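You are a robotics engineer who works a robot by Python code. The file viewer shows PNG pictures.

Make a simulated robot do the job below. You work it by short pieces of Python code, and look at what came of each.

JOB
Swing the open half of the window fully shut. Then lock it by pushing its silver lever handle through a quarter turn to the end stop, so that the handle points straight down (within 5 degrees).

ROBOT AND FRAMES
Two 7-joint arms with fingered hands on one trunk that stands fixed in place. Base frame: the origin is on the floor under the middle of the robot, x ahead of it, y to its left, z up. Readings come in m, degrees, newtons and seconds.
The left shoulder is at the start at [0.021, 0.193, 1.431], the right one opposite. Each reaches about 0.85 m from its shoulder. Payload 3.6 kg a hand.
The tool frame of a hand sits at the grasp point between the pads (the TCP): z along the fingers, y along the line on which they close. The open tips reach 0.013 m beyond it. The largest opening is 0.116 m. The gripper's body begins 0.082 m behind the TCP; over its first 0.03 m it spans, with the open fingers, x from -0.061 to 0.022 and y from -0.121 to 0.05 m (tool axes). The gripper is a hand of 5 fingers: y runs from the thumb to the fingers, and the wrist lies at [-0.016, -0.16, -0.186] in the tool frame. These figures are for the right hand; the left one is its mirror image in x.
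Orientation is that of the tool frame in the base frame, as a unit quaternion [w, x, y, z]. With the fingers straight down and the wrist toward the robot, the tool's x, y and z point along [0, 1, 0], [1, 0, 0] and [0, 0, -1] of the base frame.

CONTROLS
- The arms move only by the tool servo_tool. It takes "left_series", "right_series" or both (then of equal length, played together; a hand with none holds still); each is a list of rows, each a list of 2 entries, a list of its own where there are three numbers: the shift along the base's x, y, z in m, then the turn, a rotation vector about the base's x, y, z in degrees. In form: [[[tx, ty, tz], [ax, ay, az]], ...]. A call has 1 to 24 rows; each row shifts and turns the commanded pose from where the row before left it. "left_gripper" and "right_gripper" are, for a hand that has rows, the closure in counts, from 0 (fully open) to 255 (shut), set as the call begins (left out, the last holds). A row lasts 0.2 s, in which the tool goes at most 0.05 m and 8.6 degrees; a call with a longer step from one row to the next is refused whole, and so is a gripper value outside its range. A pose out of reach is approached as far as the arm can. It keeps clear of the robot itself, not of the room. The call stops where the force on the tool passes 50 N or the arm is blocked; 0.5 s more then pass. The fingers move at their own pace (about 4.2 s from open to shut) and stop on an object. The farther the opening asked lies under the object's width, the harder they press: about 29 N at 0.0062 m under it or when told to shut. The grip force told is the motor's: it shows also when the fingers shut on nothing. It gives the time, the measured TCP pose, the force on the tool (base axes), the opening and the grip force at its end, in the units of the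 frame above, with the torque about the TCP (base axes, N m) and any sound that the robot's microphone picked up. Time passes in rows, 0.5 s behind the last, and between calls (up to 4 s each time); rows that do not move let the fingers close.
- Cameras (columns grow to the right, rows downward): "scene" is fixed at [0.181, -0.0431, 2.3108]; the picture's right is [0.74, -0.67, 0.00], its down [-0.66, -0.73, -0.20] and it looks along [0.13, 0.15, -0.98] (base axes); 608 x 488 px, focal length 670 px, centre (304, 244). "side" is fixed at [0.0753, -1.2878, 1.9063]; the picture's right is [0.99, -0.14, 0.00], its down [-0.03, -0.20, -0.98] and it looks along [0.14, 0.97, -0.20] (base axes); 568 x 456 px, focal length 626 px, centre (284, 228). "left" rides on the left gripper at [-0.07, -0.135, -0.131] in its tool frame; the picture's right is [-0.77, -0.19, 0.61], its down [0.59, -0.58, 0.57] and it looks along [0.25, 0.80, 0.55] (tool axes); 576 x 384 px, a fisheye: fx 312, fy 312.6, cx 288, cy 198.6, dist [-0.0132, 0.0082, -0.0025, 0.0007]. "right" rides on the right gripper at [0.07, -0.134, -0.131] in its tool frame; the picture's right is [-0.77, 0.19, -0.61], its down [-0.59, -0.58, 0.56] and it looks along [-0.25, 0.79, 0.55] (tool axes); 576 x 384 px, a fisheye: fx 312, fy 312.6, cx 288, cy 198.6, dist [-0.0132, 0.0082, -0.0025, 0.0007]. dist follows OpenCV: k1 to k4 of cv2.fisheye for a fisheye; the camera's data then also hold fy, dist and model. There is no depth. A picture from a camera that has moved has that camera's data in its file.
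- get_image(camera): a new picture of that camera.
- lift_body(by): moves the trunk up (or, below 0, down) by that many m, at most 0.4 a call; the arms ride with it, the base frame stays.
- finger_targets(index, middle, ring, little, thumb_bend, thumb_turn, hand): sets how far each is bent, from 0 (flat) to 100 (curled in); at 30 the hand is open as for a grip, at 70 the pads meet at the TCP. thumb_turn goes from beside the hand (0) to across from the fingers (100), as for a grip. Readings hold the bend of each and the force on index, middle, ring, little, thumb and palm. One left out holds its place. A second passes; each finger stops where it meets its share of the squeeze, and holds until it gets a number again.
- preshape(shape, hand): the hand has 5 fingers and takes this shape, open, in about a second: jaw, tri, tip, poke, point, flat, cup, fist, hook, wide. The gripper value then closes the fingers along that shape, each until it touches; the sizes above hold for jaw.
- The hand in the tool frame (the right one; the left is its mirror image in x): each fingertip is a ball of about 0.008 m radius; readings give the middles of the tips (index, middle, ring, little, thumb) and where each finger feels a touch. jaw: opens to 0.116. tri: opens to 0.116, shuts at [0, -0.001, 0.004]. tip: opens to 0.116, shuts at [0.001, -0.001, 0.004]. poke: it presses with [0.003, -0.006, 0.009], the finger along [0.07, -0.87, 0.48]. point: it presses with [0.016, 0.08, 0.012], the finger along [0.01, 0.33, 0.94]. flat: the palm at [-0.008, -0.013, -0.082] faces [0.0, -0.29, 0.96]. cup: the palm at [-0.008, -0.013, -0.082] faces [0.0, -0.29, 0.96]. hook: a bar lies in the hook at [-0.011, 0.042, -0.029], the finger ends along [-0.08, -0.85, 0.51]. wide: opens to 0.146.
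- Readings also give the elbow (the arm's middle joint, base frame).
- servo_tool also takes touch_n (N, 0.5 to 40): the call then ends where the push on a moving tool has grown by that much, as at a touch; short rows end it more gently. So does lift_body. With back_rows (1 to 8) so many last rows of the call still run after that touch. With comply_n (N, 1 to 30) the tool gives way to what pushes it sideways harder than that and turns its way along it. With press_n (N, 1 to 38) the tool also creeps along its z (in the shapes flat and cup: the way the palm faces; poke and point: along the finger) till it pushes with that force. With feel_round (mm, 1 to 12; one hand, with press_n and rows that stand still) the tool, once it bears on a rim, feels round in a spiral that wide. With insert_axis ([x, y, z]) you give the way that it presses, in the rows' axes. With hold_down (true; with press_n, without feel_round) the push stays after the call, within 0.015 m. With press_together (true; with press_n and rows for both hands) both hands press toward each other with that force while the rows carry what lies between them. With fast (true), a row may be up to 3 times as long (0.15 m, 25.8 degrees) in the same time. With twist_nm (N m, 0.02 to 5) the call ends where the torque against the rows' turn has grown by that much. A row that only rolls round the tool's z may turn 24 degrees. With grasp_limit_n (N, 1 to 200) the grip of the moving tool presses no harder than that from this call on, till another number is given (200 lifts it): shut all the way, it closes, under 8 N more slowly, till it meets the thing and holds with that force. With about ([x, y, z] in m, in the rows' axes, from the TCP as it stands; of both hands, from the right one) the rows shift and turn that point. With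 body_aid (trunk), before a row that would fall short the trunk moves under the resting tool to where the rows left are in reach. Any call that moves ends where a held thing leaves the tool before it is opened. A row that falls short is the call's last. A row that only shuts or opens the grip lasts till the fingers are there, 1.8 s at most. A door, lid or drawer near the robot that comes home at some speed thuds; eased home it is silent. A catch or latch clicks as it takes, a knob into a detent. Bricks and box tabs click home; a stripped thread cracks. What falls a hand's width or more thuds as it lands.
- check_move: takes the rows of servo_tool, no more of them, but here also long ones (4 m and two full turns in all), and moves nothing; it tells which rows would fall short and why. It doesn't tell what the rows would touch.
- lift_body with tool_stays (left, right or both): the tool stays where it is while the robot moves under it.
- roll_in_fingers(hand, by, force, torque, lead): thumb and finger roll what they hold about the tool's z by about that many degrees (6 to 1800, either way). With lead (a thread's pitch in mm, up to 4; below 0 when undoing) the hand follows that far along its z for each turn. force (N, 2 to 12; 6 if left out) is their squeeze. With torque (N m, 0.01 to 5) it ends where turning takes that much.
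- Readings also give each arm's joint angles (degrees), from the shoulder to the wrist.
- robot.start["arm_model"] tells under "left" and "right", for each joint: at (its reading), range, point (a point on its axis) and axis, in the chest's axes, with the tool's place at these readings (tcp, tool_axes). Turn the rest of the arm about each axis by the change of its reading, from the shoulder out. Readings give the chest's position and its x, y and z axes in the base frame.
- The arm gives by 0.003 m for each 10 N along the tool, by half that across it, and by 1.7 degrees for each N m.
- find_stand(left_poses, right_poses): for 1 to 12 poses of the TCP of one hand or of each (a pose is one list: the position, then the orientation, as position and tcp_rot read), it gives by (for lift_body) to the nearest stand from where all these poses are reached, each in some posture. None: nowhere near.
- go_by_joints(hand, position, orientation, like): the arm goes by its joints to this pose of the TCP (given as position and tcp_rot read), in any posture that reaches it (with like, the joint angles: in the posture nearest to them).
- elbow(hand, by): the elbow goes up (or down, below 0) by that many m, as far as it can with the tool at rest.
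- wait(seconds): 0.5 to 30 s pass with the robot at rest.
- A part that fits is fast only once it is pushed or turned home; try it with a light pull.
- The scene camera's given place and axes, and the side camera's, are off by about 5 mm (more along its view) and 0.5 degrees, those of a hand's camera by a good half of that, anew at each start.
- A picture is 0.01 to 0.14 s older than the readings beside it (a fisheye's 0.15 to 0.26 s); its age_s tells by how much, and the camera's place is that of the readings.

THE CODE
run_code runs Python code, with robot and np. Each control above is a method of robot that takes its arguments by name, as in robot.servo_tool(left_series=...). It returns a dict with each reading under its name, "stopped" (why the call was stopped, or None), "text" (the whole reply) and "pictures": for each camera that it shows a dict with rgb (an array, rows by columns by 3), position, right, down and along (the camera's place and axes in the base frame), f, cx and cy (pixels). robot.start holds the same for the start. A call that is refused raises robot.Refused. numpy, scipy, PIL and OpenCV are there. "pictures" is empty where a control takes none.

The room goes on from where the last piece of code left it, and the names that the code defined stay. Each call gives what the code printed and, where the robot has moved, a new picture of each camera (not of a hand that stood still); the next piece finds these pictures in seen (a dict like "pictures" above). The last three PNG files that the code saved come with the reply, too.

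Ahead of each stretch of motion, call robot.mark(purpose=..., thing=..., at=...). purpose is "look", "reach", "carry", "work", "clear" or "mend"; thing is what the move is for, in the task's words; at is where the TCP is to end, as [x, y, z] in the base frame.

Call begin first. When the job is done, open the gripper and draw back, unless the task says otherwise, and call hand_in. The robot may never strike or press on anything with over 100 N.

Request:
begin()

```text
The code runs in /workdir/runs/start0.
time_s: 0.0
left_position: [0.3943, 0.2884, 1.7255]
left_tcp_rot: [0.001, 0.707, 0.708, -0.001]
left_wrist_force: [1.0, 1.2, -0.5]
left_moment: [-0.02, 0.0, -0.01]
left_finger_gap: 0.1159
left_grasp_force: 0.0
left_shape: jaw
left_bend: [30.0, 30.0, 30.0, 30.0, 30.0, 98.0]
left_finger forces: [0.0, 0.0, 0.1, 0.0, 0.1, 0.0]
left_fingertips: [[-0.009, 0.0665, 0.0049], [0.0094, 0.0663, 0.005], [0.0282, 0.067, 0.0005], [0.0444, 0.0659, -0.0193], [0.0, -0.0676, 0.0039]]
left_joint angles: [-1.2, 144.3, 44.0, 65.4, 127.0, -87.7, 15.5]
left_elbow: [0.0481, 0.3574, 1.6951]
right_position: [0.3645, -0.0419, 1.7098]
right_tcp_rot: [-0.001, 0.706, 0.708, 0.001]
right_wrist_force: [-0.2, 0.6, 0.3]
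right_moment: [-0.01, 0.0, 0.01]
right_finger_gap: 0.1161
right_grasp_force: 0.0
right_shape: jaw
right_bend: [30.0, 30.0, 30.0, 30.0, 30.0, 98.0]
right_finger forces: [0.1, 0.1, 0.1, 0.1, 0.0, 0.0]
right_fingertips: [[0.0086, 0.0659, 0.0055], [-0.0105, 0.0656, 0.0047], [-0.0277, 0.0662, 0.0007], [-0.0447, 0.0666, -0.0195], [0.0, -0.0665, 0.0043]]
right_joint angles: [137.4, 53.8, -54.5, 86.0, -86.3, 115.2, -115.4]
right_elbow: [0.2066, -0.2812, 1.7092]
trunk travel left (down, up): [-0.623, 0.139]
chest position: [0.0017, -0.0003, 1.4312]
chest axes: [[1.0, 0.0004, -0.0053], [-0.0004, 1.0, -0.0002], [0.0053, 0.0002, 1.0]]
at 0 s; pictures: scene, right, left, side
```

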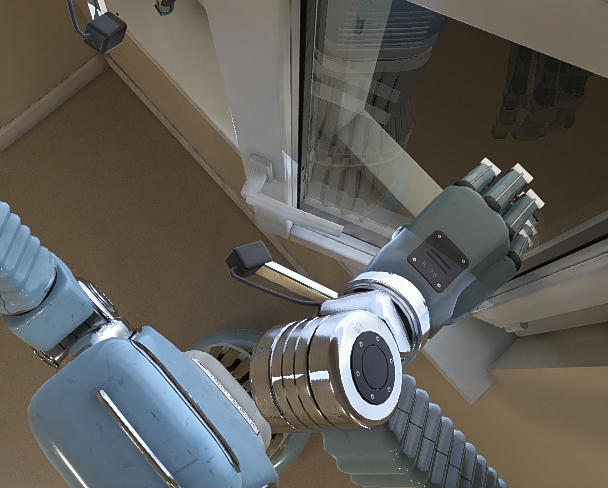

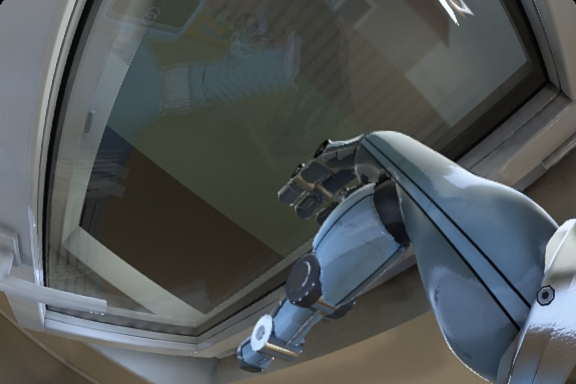

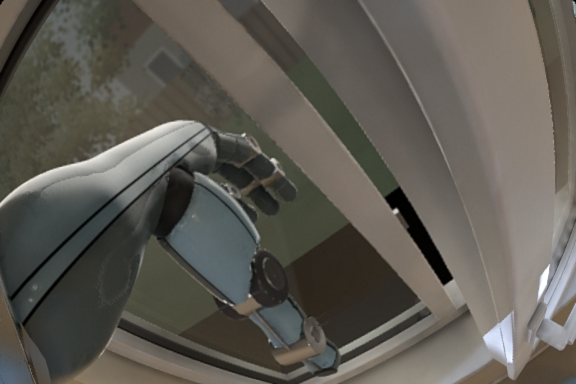

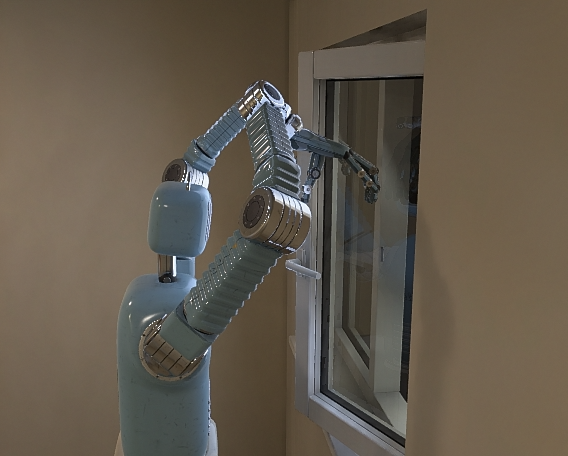

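```python
from PIL import Image
import cv2, json
st=robot.start
print(st.keys())
for k,p in st['pictures'].items():
    print(k,{a:(b if a!='rgb' else b.shape) for a,b in p.items()})
print(json.dumps(st['arm_model'],default=lambda x:np.asarray(x).tolist()))
P0=st['pictures']
def up(img,box,s,name,grid=None,gamma=1.0):
    x0,y0,x1,y1=box
    c=np.ascontiguousarray(img[y0:y1,x0:x1]).astype(np.uint8)
    if gamma!=1.0: c=(255*(c/255.)**gamma).astype(np.uint8)
    c=cv2.resize(c,None,fx=s,fy=s,interpolation=cv2.INTER_CUBIC)
    if grid:
        for x in range((x0//grid+1)*grid,x1,grid):
            X=int((x-x0+0.5)*s); cv2.line(c,(X,0),(X,8),(255,255,0),1); cv2.putText(c,str(x),(X-10,20),0,0.4,(255,255,0),1)
        for y in range((y0//grid+1)*grid,y1,grid):
            Y=int((y-y0+0.5)*s); cv2.line(c,(0,Y),(8,Y),(255,255,0),1); cv2.putText(c,str(y),(10,Y+4),0,0.4,(255,255,0),1)
        for x in range((x0//grid+1)*grid,x1,grid):
            for y in range((y0//grid+1)*grid,y1,grid):
                cv2.circle(c,(int((x-x0+0.5)*s),int((y-y0+0.5)*s)),1,(255,255,0),-1)
    Image.fromarray(c).save(name)
up(P0['scene']['rgb'],(0,0,608,488),2,'a.png',50,0.8)
up(P0['side']['rgb'],(0,0,568,456),2,'b.png',50,0.7)
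up(P0['scene']['rgb'],(220,130,380,280),6,'c.png',10,0.9)
```

```text
dict_keys(['stopped', 'text', 'time_s', 'left_position', 'left_tcp_rot', 'left_wrist_force', 'left_moment', 'left_finger_gap', 'left_grasp_force', 'left_shape', 'left_bend', 'left_finger forces', 'left_fingertips', 'left_joint angles', 'left_elbow', 'right_position', 'right_tcp_rot', 'right_wrist_force', 'right_moment', 'right_finger_gap', 'right_grasp_force', 'right_shape', 'right_bend', 'right_finger forces', 'right_fingertips', 'right_joint angles', 'right_elbow', 'trunk travel left (down, up)', 'chest position', 'chest axes', 'pictures', 'arm_model'])
scene {'position': array([ 0.181 , -0.0431,  2.3108]), 'right': array([ 0.7398, -0.6728,  0.    ]), 'down': array([-0.6597, -0.7254, -0.1963]), 'along': array([ 0.1321,  0.1452, -0.9805]), 'f': 670.4, 'cx': 304.0, 'cy': 244.0, 'age_s': 0.029, 'rgb': (488, 608, 3)}
right {'position': array([0.2282, 0.0278, 1.8415]), 'right': array([ 0.1885, -0.769 ,  0.6107]), 'down': array([-0.5758, -0.5904, -0.5657]), 'along': array([ 0.7956, -0.245 , -0.5541]), 'f': 312.0, 'cx': 288.0, 'cy': 198.6, 'fy': 312.6, 'dist': array([-0.0132,  0.0082, -0.0025,  0.0007]), 'model': 'fisheye', 'age_s': 0.204, 'rgb': (384, 576, 3)}
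left {'position': array([0.2575, 0.2201, 1.8567]), 'right': array([-0.1846, -0.7716, -0.6087]), 'down': array([-0.578 ,  0.5861, -0.5677]), 'along': array([ 0.7949,  0.247 , -0.5543]), 'f': 312.0, 'cx': 288.0, 'cy': 198.6, 'fy': 312.6, 'dist': array([-0.0132,  0.0082, -0.0025,  0.0007]), 'model': 'fisheye', 'age_s': 0.237, 'rgb': (384, 576, 3)}
side {'position': array([ 0.0753, -1.2878,  1.9063]), 'right': array([ 0.9901, -0.1405,  0.    ]), 'down': array([-0.0281, -0.1979, -0.9798]), 'along': array([ 0.1376,  0.9701, -0.1999]), 'f': 626.4, 'cx': 284.0, 'cy': 228.0, 'age_s': 0.056, 'rgb': (456, 568, 3)}
{"left": {"at": [-1.24, 144.28, 43.98, 65.37, 126.97, -87.73, 15.46], "range": [[-66.0, 170.0], [-23.0, 147.0], [-147.0, 147.0], [2.0, 144.0], [-164.0, 164.0], [-115.0, 115.0], [-172.0, 172.0]], "point": [[0.0198, 0.1244, 0.0001], [0.0193, 0.1924, 0.0002], [0.0206, 0.247, 0.0761], [0.0447, 0.3582, 0.2648], [0.0979, 0.356, 0.3455], [0.2292, 0.3041, 0.4813], [0.2703, 0.3041, 0.4447]], "axis": [[0.0, -0.9553, -0.2957], [0.9998, 0.0064, -0.0205], [-0.0129, -0.5837, -0.8118], [0.6819, 0.5887, -0.4341], [-0.6702, 0.2651, -0.6932], [-0.1761, -0.9642, -0.1985], [-0.747, -0.0005, 0.6648]], "slides": [false, false, false, false, false, false, false], "tcp": [0.3904, 0.288, 0.2959], "tool_axes": [[-0.0011, 1.0, -0.0006], [1.0, 0.0011, 0.0058], [0.0058, -0.0006, -1.0]]}, "right": {"at": [137.4, 53.84, -54.54, 86.05, -86.34, 115.16, -115.38], "range": [[-66.0, 170.0], [-23.0, 147.0], [-147.0, 147.0], [2.0, 144.0], [-164.0, 164.0], [-115.0, 115.0], [-172.0, 172.0]], "point": [[0.0198, -0.1248, 0.0001], [0.0334, -0.1825, 0.0334], [0.0842, -0.2196, 0.1028], [0.1999, -0.2813, 0.2798], [0.2103, -0.2193, 0.3532], [0.1985, -0.0593, 0.4656], [0.2396, -0.0592, 0.429]], "axis": [[0.0, -0.9554,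 0.2954], [0.7362, -0.1999, -0.6465], [0.5429, -0.3958, 0.7407], [-0.834, -0.3571, 0.4206], [-0.0604, 0.8168, 0.5738], [-0.6005, 0.4295, -0.6745], [0.7474, 0.0015, -0.6644]], "slides": [false, false, false, false, false, false, false], "tcp": [0.3598, -0.0427, 0.2803], "tool_axes": [[-0.0005, 1.0, 0.0017], [1.0, 0.0005, 0.0063], [0.0063, 0.0017, -1.0]]}}
at 0 s; pictures: a.png, b.png, c.png
```

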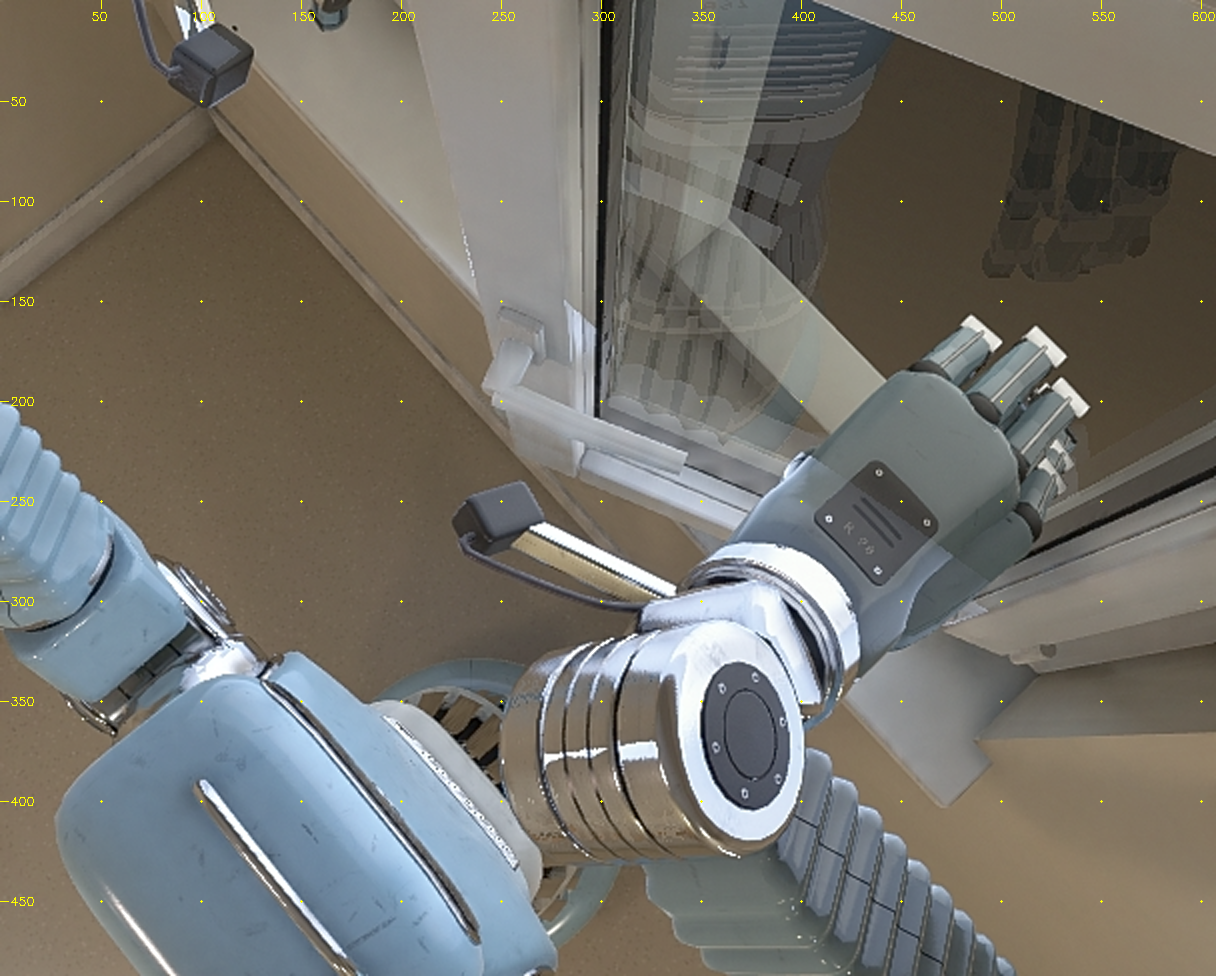

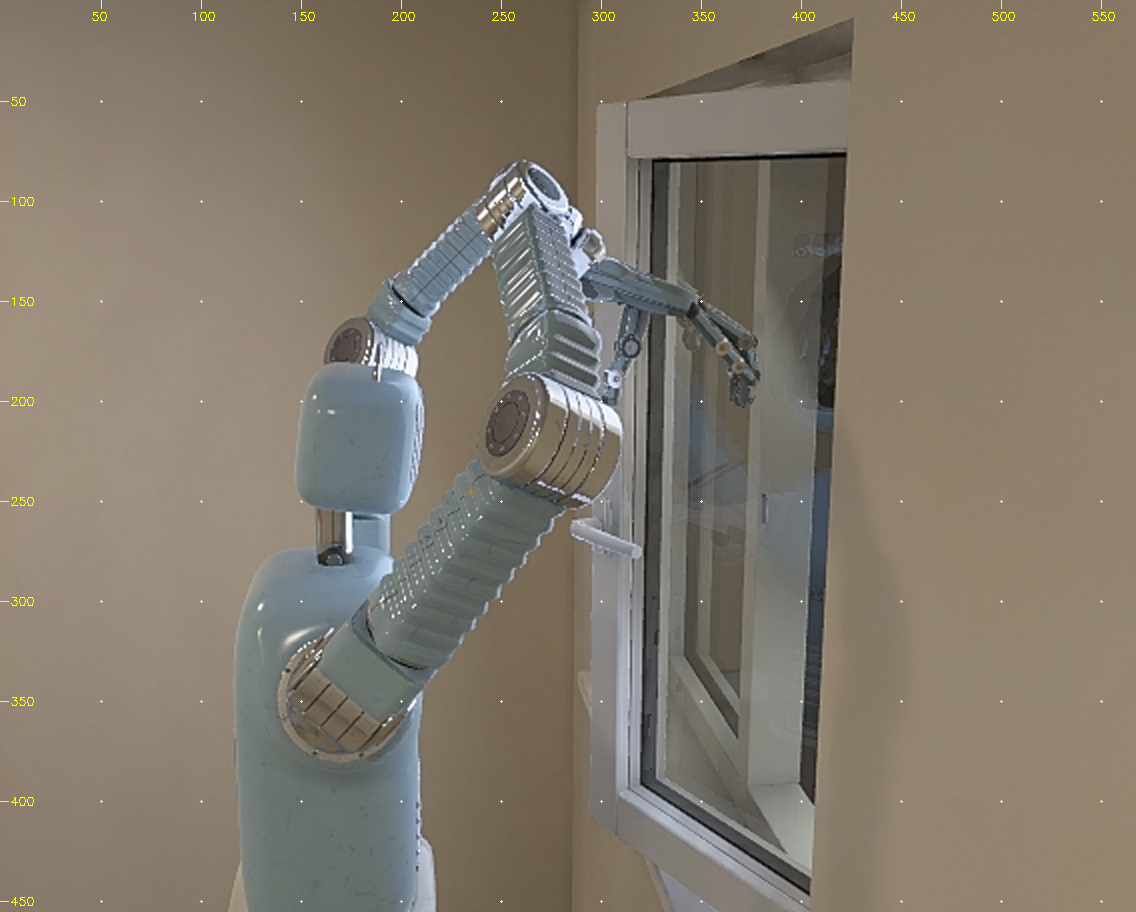

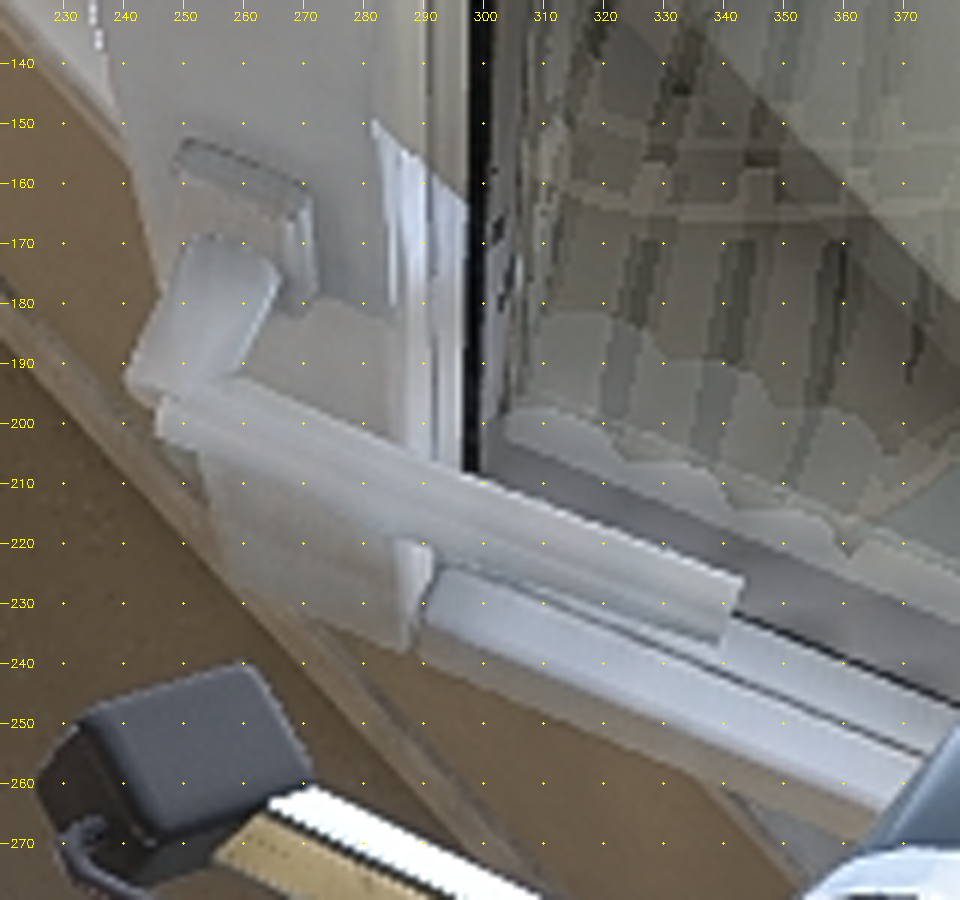

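```python
up(P0['side']['rgb'],(270,235,340,295),14,'a.png',10,0.8)
up(P0['right']['rgb'],(0,0,576,384),2,'b.png',50,0.7)
up(P0['left']['rgb'],(0,0,576,384),2,'c.png',50,0.7)
```

```text
at 0 s; pictures: a.png, b.png, c.png
```

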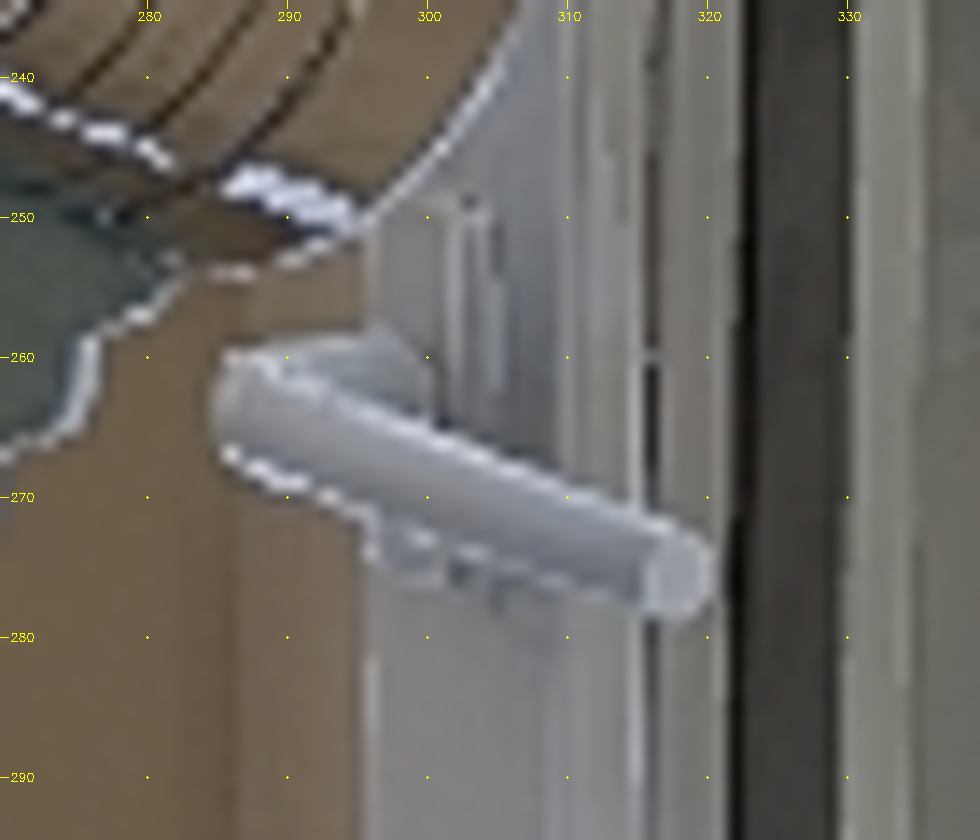

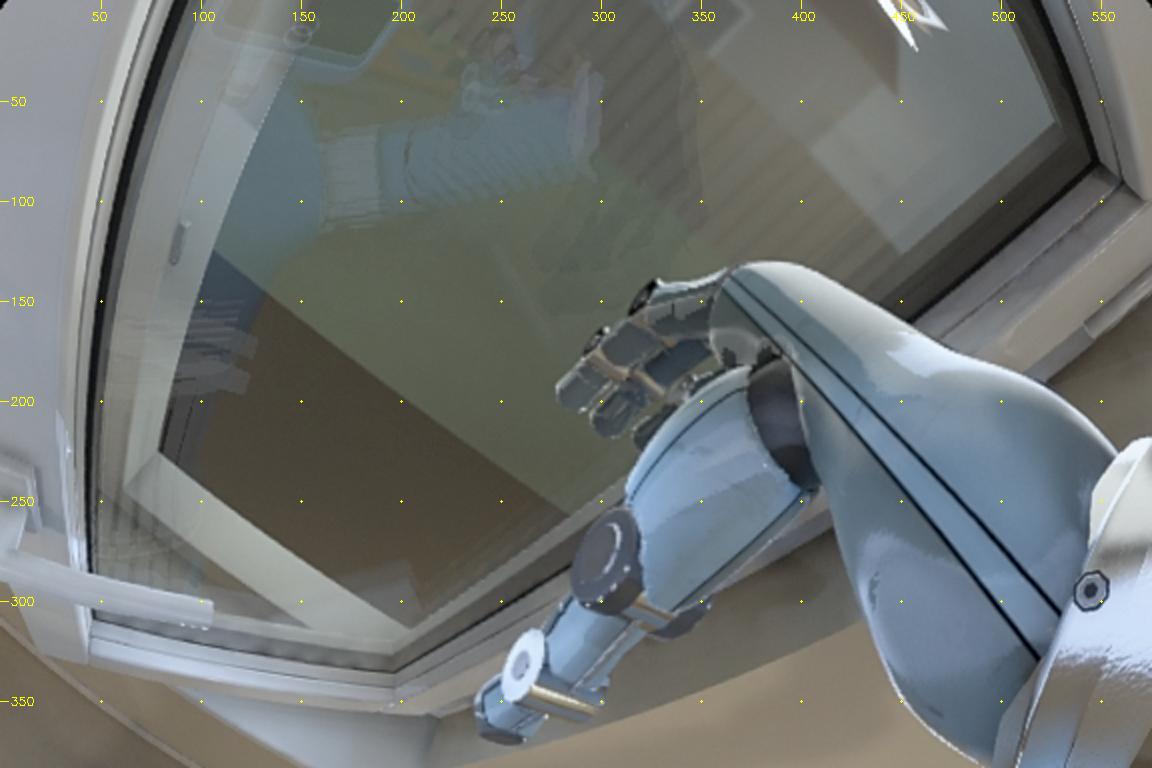

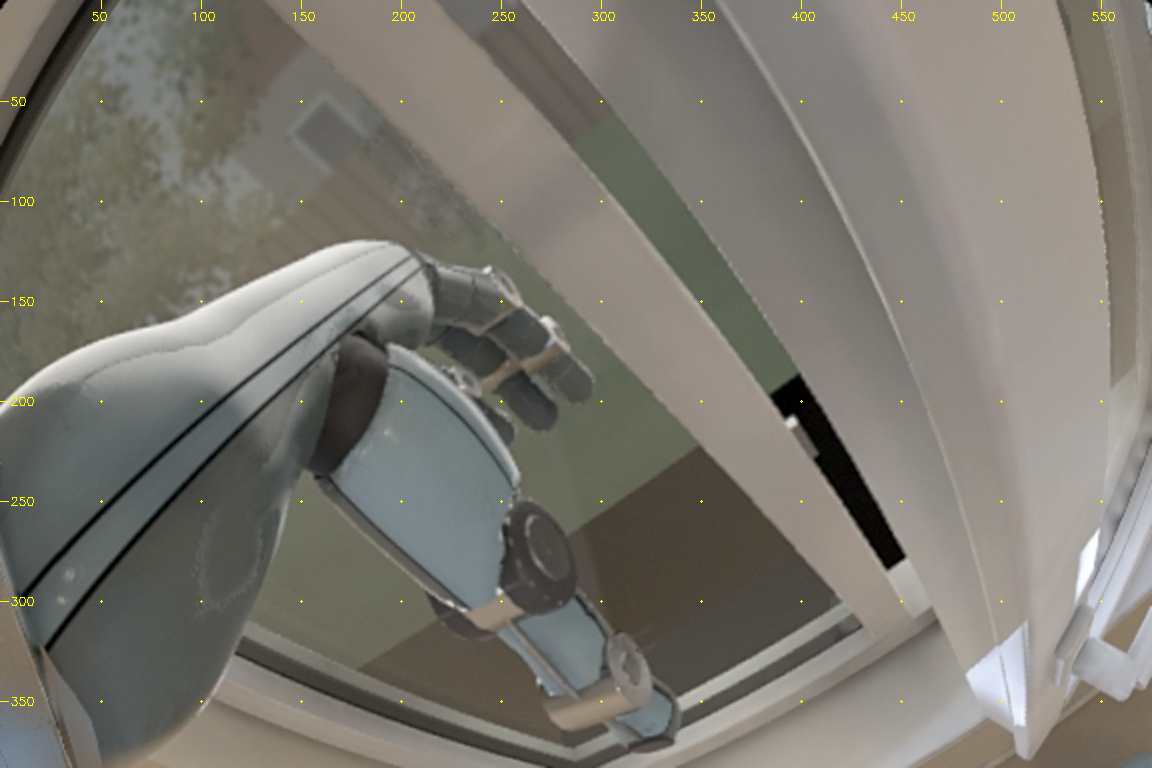

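```python
from scipy.spatial.transform import Rotation as Rot
np.set_printoptions(precision=4,suppress=True,linewidth=160)
def ray(p,u,v):
    if p.get('model')=='fisheye':
        K=np.array([[p['f'],0,p['cx']],[0,p['fy'],p['cy']],[0,0,1]])
        xd=(u-p['cx'])/p['f']; yd=(v-p['cy'])/p['fy']; rd=np.hypot(xd,yd); k=p['dist']
        th=rd
        for i in range(20):
            th=rd/(1+k[0]*th**2+k[1]*th**4+k[2]*th**6+k[3]*th**8)
        d=np.array([xd/rd*np.sin(th),yd/rd*np.sin(th),np.cos(th)])
    else:
        d=np.array([(u-p['cx'])/p['f'],(v-p['cy'])/p['f'],1.])
    w=d[0]*p['right']+d[1]*p['down']+d[2]*p['along']
    return np.array(p['position']),w/np.linalg.norm(w)
def proj(p,X):
    X=np.atleast_2d(X)-p['position']
    x,y,z=X@p['right'],X@p['down'],X@p['along']
    if p.get('model')=='fisheye':
        r=np.hypot(x,y); th=np.arctan2(r,z); k=p['dist']
        td=th*(1+k[0]*th**2+k[1]*th**4+k[2]*th**6+k[3]*th**8)
        return np.c_[p['cx']+p['f']*td*x/r,p['cy']+p['fy']*td*y/r]
    return np.c_[p['cx']+p['f']*x/z,p['cy']+p['f']*y/z]
def tri(*obs):
    A=np.zeros((3,3));b=np.zeros(3)
    for p,u,v in obs:
        o,d=ray(p,u,v); M=np.eye(3)-np.outer(d,d); A+=M;b+=M@o
    X=np.linalg.solve(A,b)
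    return X,[np.round(proj(p,X)[0]-[u,v],1).tolist() for p,u,v in obs]
def onplane(p,u,v,n,c):
    o,d=ray(p,u,v); n=np.array(n,float); return o+d*(c-o@n)/(d@n)
S,D,Rr,L=P0['scene'],P0['side'],P0['right'],P0['left']
print('lever tip',tri((S,341.5,231.5),(D,318,275.5),(Rr,105,306)))
print('lever tip',tri((S,341.5,231.5),(D,318,275.5)))
print('neck end',tri((S,248,194),(D,287.5,263.5)))
print('neck end',tri((S,248,194),(D,287.5,263.5),(L,563,343)))
print('sash lower free corner front',tri((S,258,226),(D,295,408)))
print('sash lower stile joint',tri((S,287,238),(D,307.5,417),(Rr,44,331)))
print('glass lower hinge',tri((Rr,197,336),(D,405,447)))
up(P0['right']['rgb'],(0,200,240,384),5,'a.png',20,0.7)
up(P0['left']['rgb'],(380,180,576,384),5,'b.png',20,0.7)
up(P0['side']['rgb'],(270,320,430,456),7,'c.png',20,0.7)
```

```text
lever tip (array([0.338 , 0.0478, 1.5203]), [[8.1, 0.6], [-1.8, -0.2], [-6.3, -1.4]])
lever tip (array([0.3377, 0.0546, 1.5171]), [[3.9, -2.7], [-2.5, 0.4]])
neck end (array([0.2845, 0.166 , 1.5184]), [[3.7, -2.6], [-2.3, 0.2]])
neck end (array([0.2818, 0.1551, 1.5255]), [[7.5, 3.7], [-2.8, -1.4], [-7.2, 3.0]])
sash lower free corner front (array([0.3102, 0.2154, 1.1116]), [[3.3, -2.4], [-2.9, 0.2]])
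sash lower stile joint (array([0.3362, 0.1522, 1.1183]), [[7.9, 0.5], [-1.4, -0.1], [-4.9, -0.5]])
glass lower hinge (array([ 0.5006, -0.1473,  1.2018]), [[-2.3, 3.4], [4.1, -1.9]])
at 0 s; pictures: a.png, b.png, c.png
```

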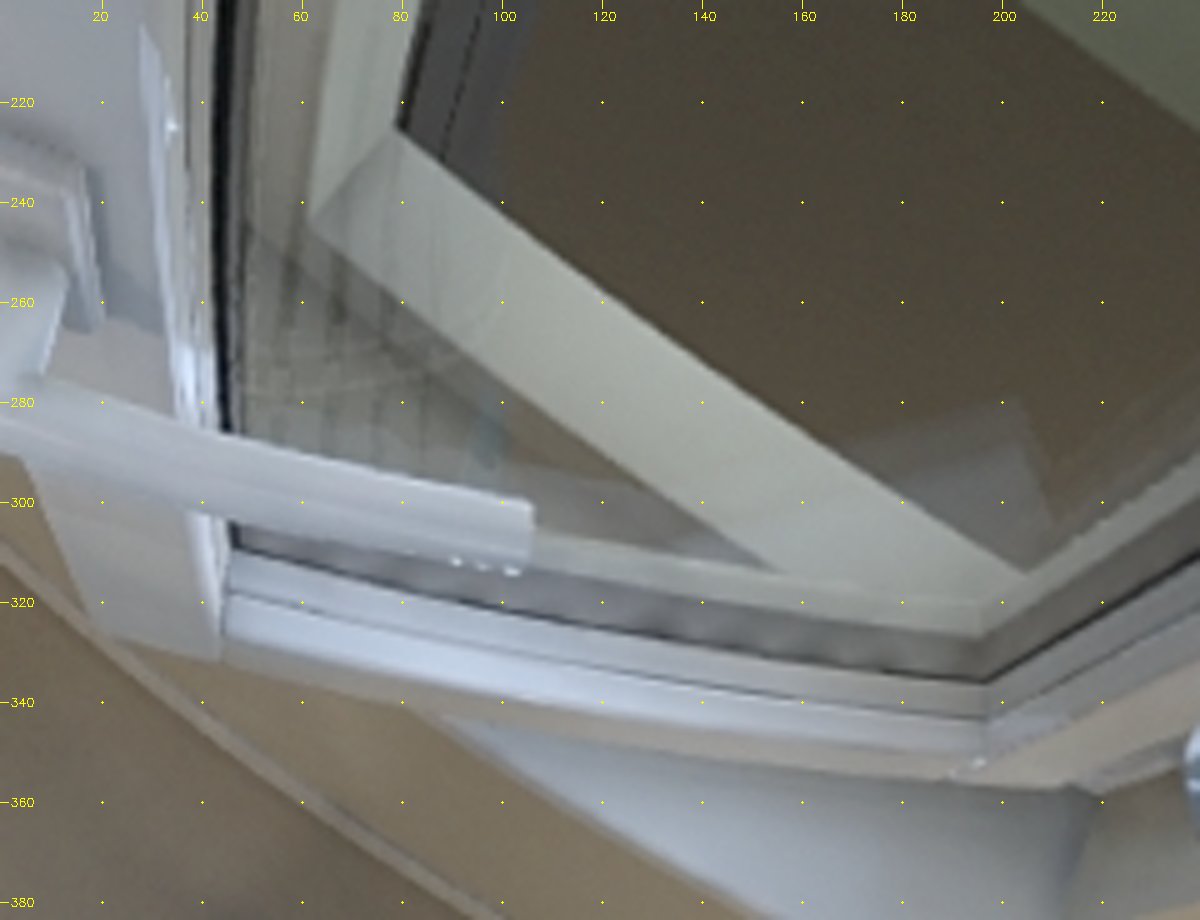

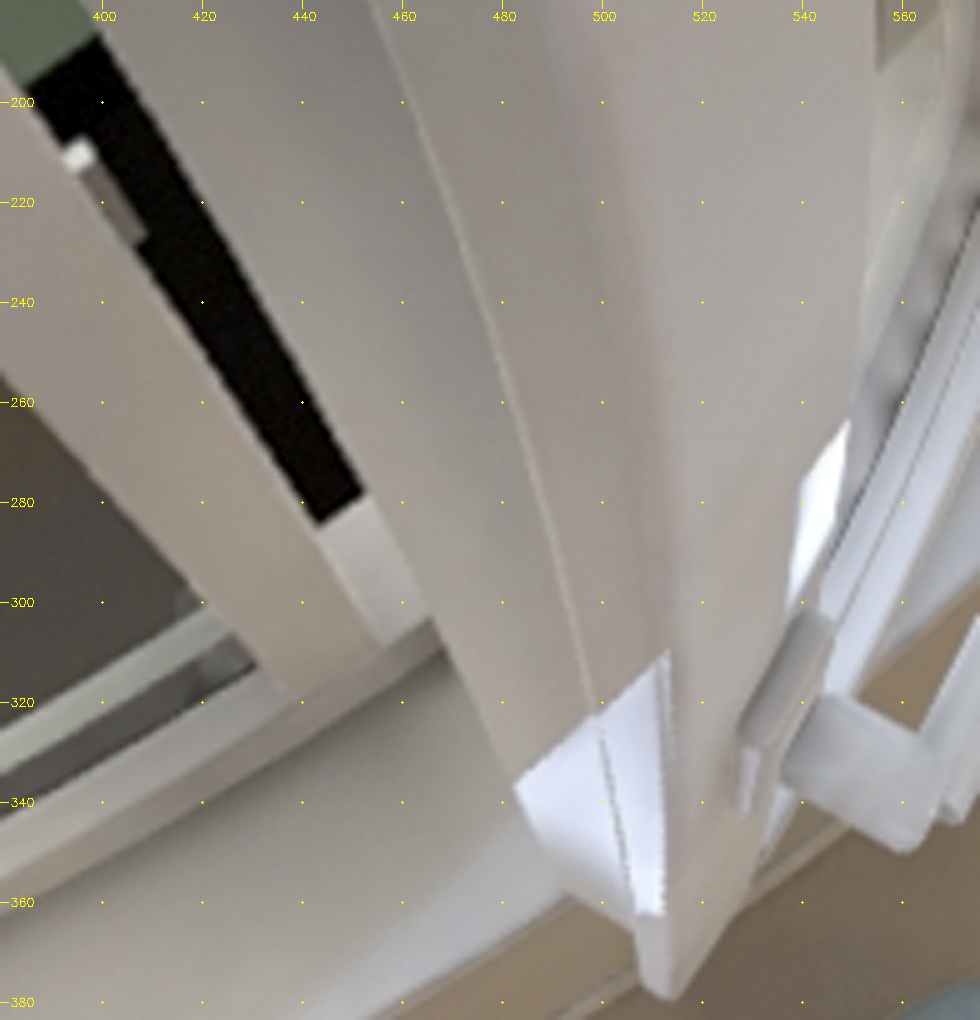

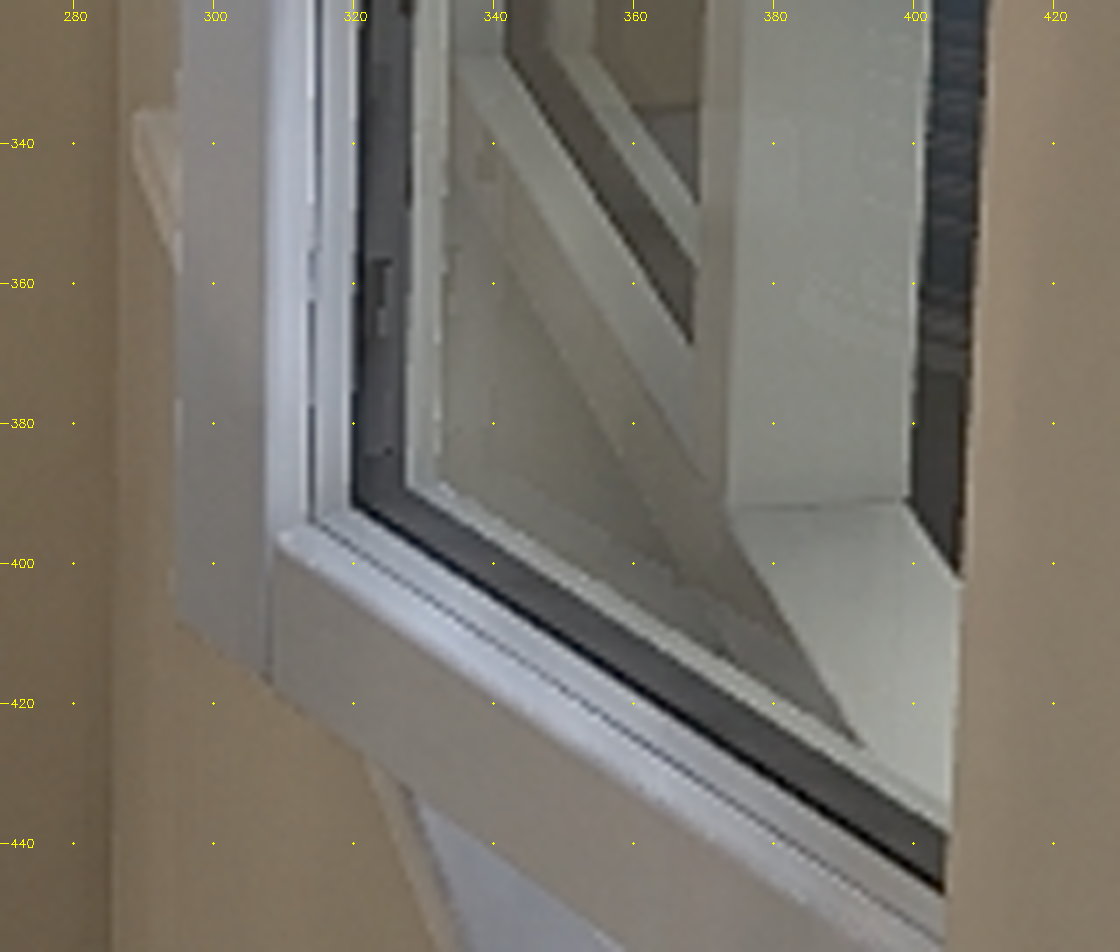

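```python
up(P0['scene']['rgb'],(410,230,608,420),5,'a.png',20,0.8)
up(P0['scene']['rgb'],(280,0,460,190),5,'b.png',20,0.7)
up(P0['side']['rgb'],(280,0,440,270),4,'c.png',20,0.7)
```

```text
at 0 s; pictures: a.png, b.png, c.png
```

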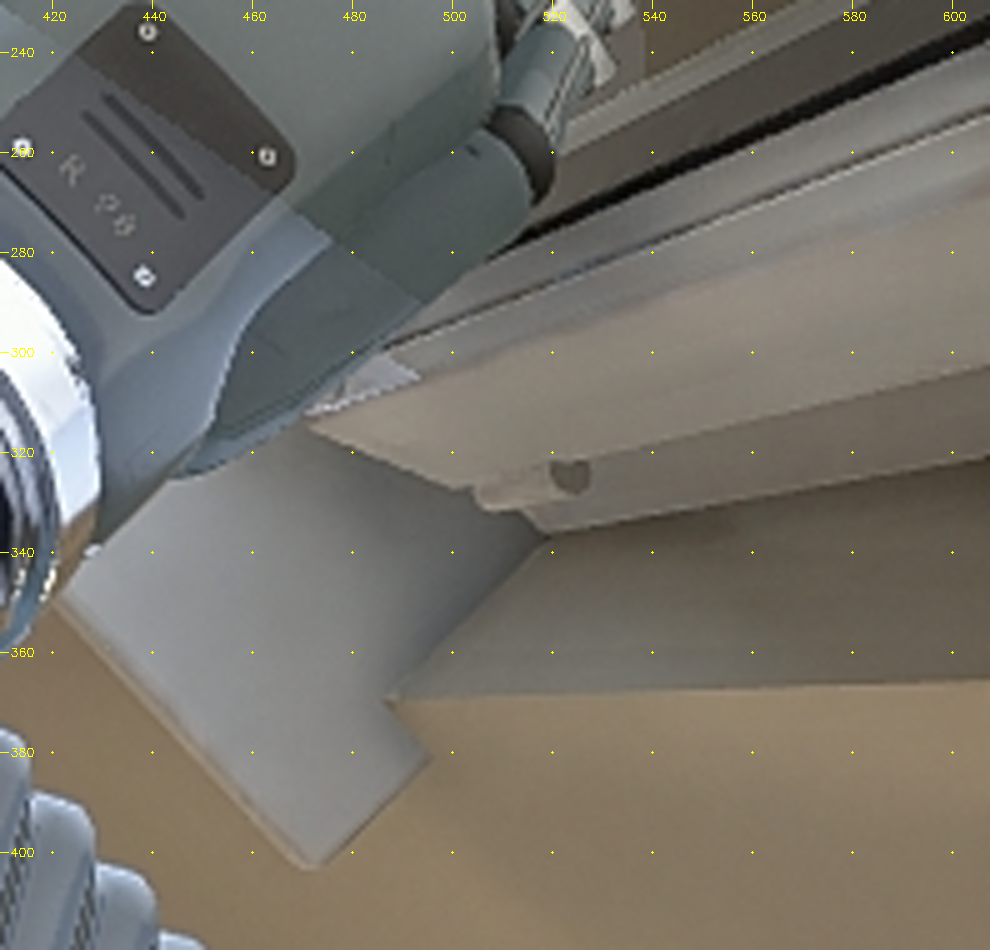

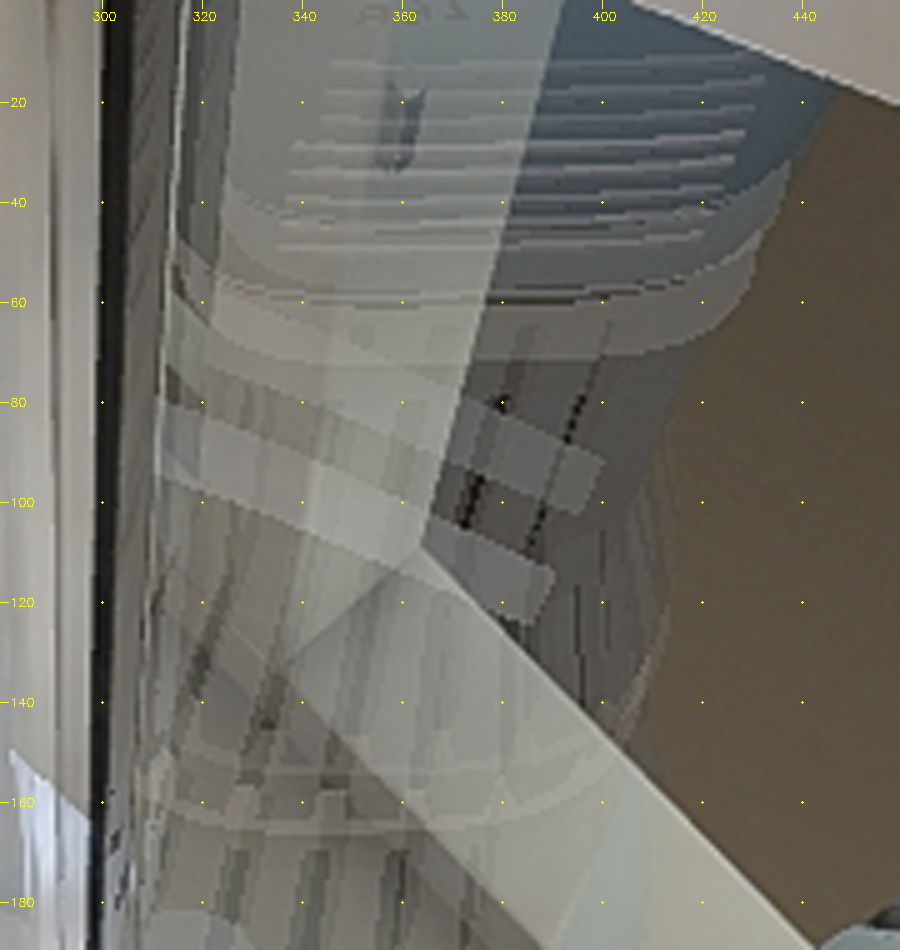

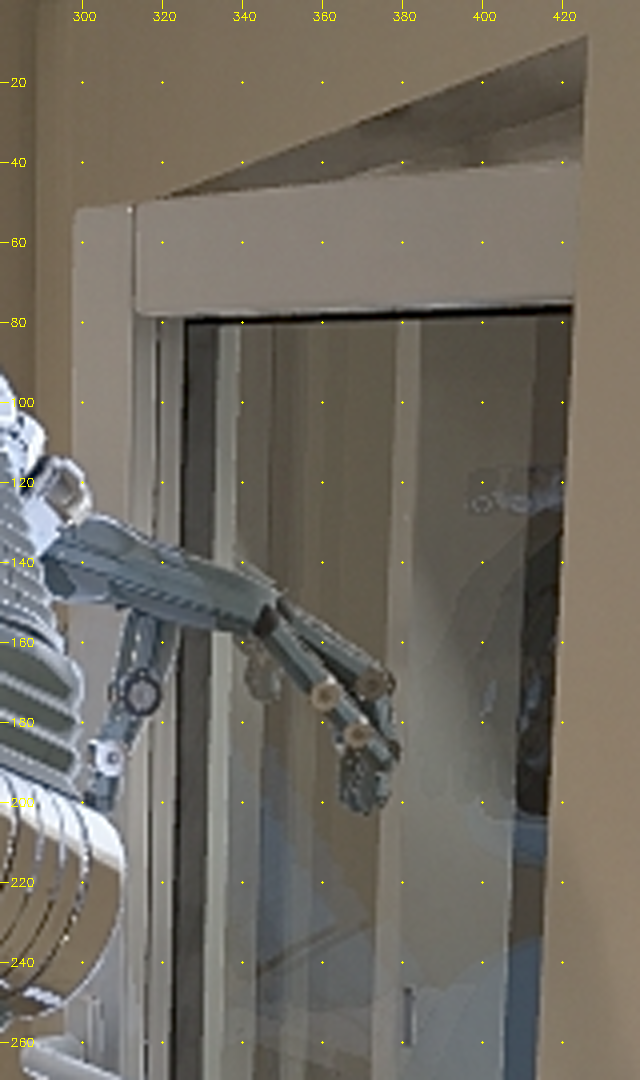

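```python
from scipy.optimize import least_squares
def qR(q): return Rot.from_quat([q[1],q[2],q[3],q[0]])
def Rq(R): x,y,z,w=R.as_quat(); return [float(w),float(x),float(y),float(z)]
def adj(p,c):
    q=dict(p); B=np.array([p['right'],p['down'],p['along']]).T
    B2=B@Rot.from_rotvec(np.radians(c[3:])).as_matrix()
    q['position']=p['position']+B@c[:3]; q['right'],q['down'],q['along']=B2.T
    return q
init=dict(psi=0,hx=.53,hy=-.3,a=24,df=0.005,W=.55,s0=0.0,ws=.065,zb=1.11,zt=2.03,wg=.08,dg=.02,zh=1.2,zh2=1.13,Sh=.52,Ll=.125,dl=.045,zl=1.52,
          ms=.53,mt=.02,mt2=.1,mz=1.13,rs=-.03,zs=1.08,wt=-.06,st=-.11,ss=-.07,ztop=2.06,sl=1.1,e1=0.1,e2=.6,e3=.3,e4=.6,e5=.3,kt=.05,kz=1.52,ks=.53)
names=list(init)
def frames(m,a=None):
    ps=np.radians(m['psi']); aa=ps+np.radians(m['a'] if a is None else a); H=np.array([m['hx'],m['hy'],0])
    F=lambda s,t,z:H+s*np.array([-np.sin(ps),np.cos(ps),0])+t*np.array([np.cos(ps),np.sin(ps),0])+[0,0,z]
    G=lambda s,t,z:H+s*np.array([-np.sin(aa),np.cos(aa),0])+t*np.array([np.cos(aa),np.sin(aa),0])+[0,0,z]
    return F,G
RR0=qR(st['right_tcp_rot']); tipsR=np.array(st['right_position'])+RR0.apply(st['right_fingertips'])
def obs0(m):
    F,G=frames(m); g=lambda k:m[k]
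    W,df,zb,zt,ws,wg,dg,s0=[m[k] for k in 'W df zb zt ws wg dg s0'.split()]
    return [
     (G(W,df,zb),dict(scene=(258,226),side=(295,408),left=(514,379),right=(19,326)),1.5),
     (G(W,df,zt),dict(side=(298,51.5)),1),
     (G(W-ws,df,zb),dict(scene=(287,238),side=(307.5,417),right=(44,331.5)),1),
     (G(W-ws,df,zt),dict(side=(313,50.3)),1),
     (G(W-wg,dg,zb+wg),dict(side=(320,392),right=(46,309)),1),
     (G(W-wg,dg,zt-wg),dict(side=(325.5,79)),1),
     (G(s0+wg,dg,zb+wg),dict(right=(197,336)),1),
     (G(s0+wg,dg,zt-wg),dict(right=(547,80)),1.5),
     (G(s0+ws,df,zb),dict(scene=(470,315),right=(188,355)),2),
     (G(0,0,m['zh']),dict(scene=(523.5,324.5)),1),
     (G(0,0,m['zh2']),dict(scene=(507,329)),1.5),
     (G(m['Sh']-m['Ll'],-m['dl'],m['zl']),dict(scene=(341.5,231.5),side=(318,275.5),right=(105.5,307)),.7),
     (G(m['Sh'],-m['dl'],m['zl']),dict(scene=(247,197.5),side=(287.5,263.5),left=(567,341)),2),
     (F(m['ms'],m['mt'],m['mz']),dict(scene=(333,135),side=(373.5,392.5),right=(62,244),left=(456,309)),1),
     (F(m['ms'],m['mt2'],m['mz']),dict(scene=(363.5,109),side=(399,390.5),right=(79,225),left=(443,285)),1),
     (F(m['rs'],m['mt'],m['zs']),dict(scene=(519,337),right=(219,358)),1.5),
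     (F(m['rs'],m['wt'],m['zs']),dict(scene=(487,369)),1),
     (F(m['ss'],m['wt'],m['zs']),dict(scene=(495,381)),2),
     (F(m['rs'],m['wt'],m['ztop']),dict(side=(426.5,8)),1),
     (F(m['ss'],m['st'],m['zs']),dict(scene=(472,403)),1),
     (F(m['sl'],m['st'],m['zs']),dict(side=(289,335.5)),1),
     (F(m['e1'],m['st'],m['zs']),dict(scene=(421,348)),1),
     (F(m['e2'],m['st'],m['zs']),dict(scene=(238,148)),1),
     (F(m['e3'],m['st'],m['zs']),dict(side=(329,433)),1),
     (F(m['e4'],m['st'],m['zs']),dict(left=(493,359)),1),
     (F(m['e5'],m['st'],m['zs']),dict(right=(87,342)),1),
     (F(m['ks'],m['kt'],m['kz']),dict(scene=(360,25),side=(381.5,253.5),right=(90,121),left=(401,219)),1.5),
     (tipsR[4],dict(side=(304,198.5)),1.5),
     (tipsR[1],dict(side=(370,199)),2),
    ]
cams=['scene','side','right','left']
def unpack(x):
    m=dict(zip(names,x)); C={k:x[len(names)+6*i:len(names)+6*i+6] for i,k in enumerate(cams)}; return m,C
def res(x,v=False):
    m,C=unpack(x); Q={k:adj(P0[k],C[k]) for k in cams}; r=[]
    for X,o,s in obs0(m):
        for k,uv in o.items():
            e=proj(Q[k],X)[0]-np.array(uv)-0.5
            if v: print(X,k,e.round(1))
            r+=list(e/s)
    for k in cams:
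        f=1 if k in('scene','side') else .6
        r+=list(C[k][:3]/(np.array([.004,.004,.007])*f))+list(C[k][3:]/(.4*f))
    r+=[(m['df']-.005)/.006,m['s0']/.008,(m['Sh']-(m['W']-m['ws']/2))/.01]
    return np.array(r)
sol=least_squares(res,np.r_[list(init.values()),np.zeros(24)],x_scale='jac')
M,C=unpack(sol.x); sd=np.sqrt(np.diag(np.linalg.inv(sol.jac.T@sol.jac)))
print(sol.cost); print({k:(round(v,4),round(s,4)) for (k,v),s in zip(M.items(),sd)}); print(C); _=res(sol.x,True)
```

```text
19.839864748775618
{'psi': (np.float64(-0.0469), np.float64(0.2296)), 'hx': (np.float64(0.5109), np.float64(0.0071)), 'hy': (np.float64(-0.2349), np.float64(0.0048)), 'a': (np.float64(25.4738), np.float64(0.3492)), 'df': (np.float64(0.0072), np.float64(0.0044)), 'W': (np.float64(0.4697), np.float64(0.007)), 's0': (np.float64(0.0027), np.float64(0.0062)), 'ws': (np.float64(0.0578), np.float64(0.0017)), 'zb': (np.float64(1.1184), np.float64(0.0047)), 'zt': (np.float64(2.0123), np.float64(0.0026)), 'wg': (np.float64(0.0616), np.float64(0.0019)), 'dg': (np.float64(0.0417), np.float64(0.0046)), 'zh': (np.float64(1.2362), np.float64(0.0227)), 'zh2': (np.float64(1.1515), np.float64(0.0253)), 'Sh': (np.float64(0.4417), np.float64(0.007)), 'Ll': (np.float64(0.1211), np.float64(0.0019)), 'dl': (np.float64(0.0362), np.float64(0.0045)), 'zl': (np.float64(1.519), np.float64(0.0027)), 'ms': (np.float64(0.4609), np.float64(0.0049)), 'mt': (np.float64(0.0229), np.float64(0.0069)), 'mt2': (np.float64(0.0967), np.float64(0.007)), 'mz': (np.float64(1.1317), np.float64(0.0049)), 'rs': (np.float64(-0.0362), np.float64(0.0044)), 'zs': (np.float64(1.0866), np.float64(0.0074)), 'wt': (np.float64(-0.0609), np.float64(0.0069)), 'st': (np.float64(-0.1215), np.float64(0.0069)), 'ss': (np.float64(-0.0614), np.float64(0.0045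)), 'ztop': (np.float64(2.05), np.float64(0.0029)), 'sl': (np.float64(1.0145), np.float64(0.019)), 'e1': (np.float64(0.069), np.float64(0.0045)), 'e2': (np.float64(0.5734), np.float64(0.0059)), 'e3': (np.float64(0.3479), np.float64(0.0117)), 'e4': (np.float64(0.4457), np.float64(0.0054)), 'e5': (np.float64(0.2836), np.float64(0.005)), 'kt': (np.float64(0.0317), np.float64(0.0072)), 'kz': (np.float64(1.5179), np.float64(0.0038)), 'ks': (np.float64(0.4573), np.float64(0.005))}
{'scene': array([ 0.0049,  0.0033,  0.0061, -0.0816,  0.8974, -0.2824]), 'side': array([-0.0002,  0.0003, -0.0009, -0.099 , -0.0343, -0.2478]), 'right': array([ 0.0013, -0.0004, -0.002 , -0.0215,  0.1196, -0.0259]), 'left': array([-0.0017,  0.    ,  0.0092,  0.0226, -0.2244,  0.0263])}
[0.3158 0.1924 1.1184] scene [-0.1  0.4]
[0.3158 0.1924 1.1184] side [-0.3  0.1]
[0.3158 0.1924 1.1184] left [ 0.2 -0.1]
[0.3158 0.1924 1.1184] right [ 0.1 -1. ]
[0.3158 0.1924 2.0123] side [-0.3  0.3]
[0.3406 0.1401 1.1184] scene [0.4 0.4]
[0.3406 0.1401 1.1184] side [0.2 0.4]
[0.3406 0.1401 1.1184] right [-0.5  0. ]
[0.3406 0.1401 2.0123] side [-0.5 -0.1]
[0.3734 0.1515 1.18  ] side [-0.  -0.1]
[0.3734 0.1515 1.18  ] right [0.2 0. ]
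[0.3734 0.1515 1.9507] side [-0.2 -0.2]
[ 0.521  -0.1589  1.18  ] right [-0.  -0.2]
[ 0.521  -0.1589  1.9507] right [0.1 0. ]
[ 0.4914 -0.1772  1.1184] scene [ 0.2 -2.2]
[ 0.4914 -0.1772  1.1184] right [ 1.5 -0.3]
[ 0.5109 -0.2349  1.2362] scene [0.  0.1]
[ 0.5109 -0.2349  1.1515] scene [-0.1 -0.6]
[0.3406 0.039  1.519 ] scene [-0.2  0.7]
[0.3406 0.039  1.519 ] side [-0.2 -0.2]
[0.3406 0.039  1.519 ] right [ 0. -0.]
[0.2886 0.1484 1.519 ] scene [ 1.5 -2.9]
[0.2886 0.1484 1.519 ] side [0.2 0.1]
[0.2886 0.1484 1.519 ] left [-2.3 -1. ]
[0.5342 0.2259 1.1317] scene [ 1.4 -0.7]
[0.5342 0.2259 1.1317] side [-0.6 -0.1]
[0.5342 0.2259 1.1317] right [-0.6  0.3]
[0.5342 0.2259 1.1317] left [ 0.6 -0.1]
[0.608  0.2259 1.1317] scene [0.1 0.2]
[0.608  0.2259 1.1317] side [0.3 0.2]
[0.608  0.2259 1.1317] right [-0.2 -0.3]
[0.608  0.2259 1.1317] left [-0.5  0.7]
[ 0.5338 -0.2711  1.0866] scene [-0.4  0.3]
[ 0.5338 -0.2711  1.0866] right [1.9 1.6]
[ 0.4501 -0.2711  1.0866] scene [-0.8 -0.1]
[ 0.45   -0.2963  1.0866] scene [ 1.1 -1.5]
[ 0.4501 -0.2711  2.05  ] side [0. 0.]
[ 0.3894 -0.2963  1.0866] scene [ 0.2 -0.1]
[0.3903 0.7797 1.0866] side [ 0.5 -0.2]
[ 0.3895 -0.1658  1.0866] scene [ 0.2 -0.2]
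[0.3899 0.3386 1.0866] scene [-0.9  0.8]
[0.3897 0.113  1.0866] side [-0.2  0.1]
[0.3898 0.2109 1.0866] left [-0.3 -0.5]
[0.3897 0.0487 1.0866] right [ 0.1 -0.2]
[0.543  0.2224 1.5179] scene [-0.1 -0.1]
[0.543  0.2224 1.5179] side [ 0.1 -0.1]
[0.543  0.2224 1.5179] right [0.2 0. ]
[0.543  0.2224 1.5179] left [0.1 0.1]
[ 0.298  -0.0421  1.7055] side [2.3 0.4]
[ 0.4301 -0.0522  1.7051] side [ 0.5 -0.2]
at 0 s; pictures: none, as the robot has not moved
```

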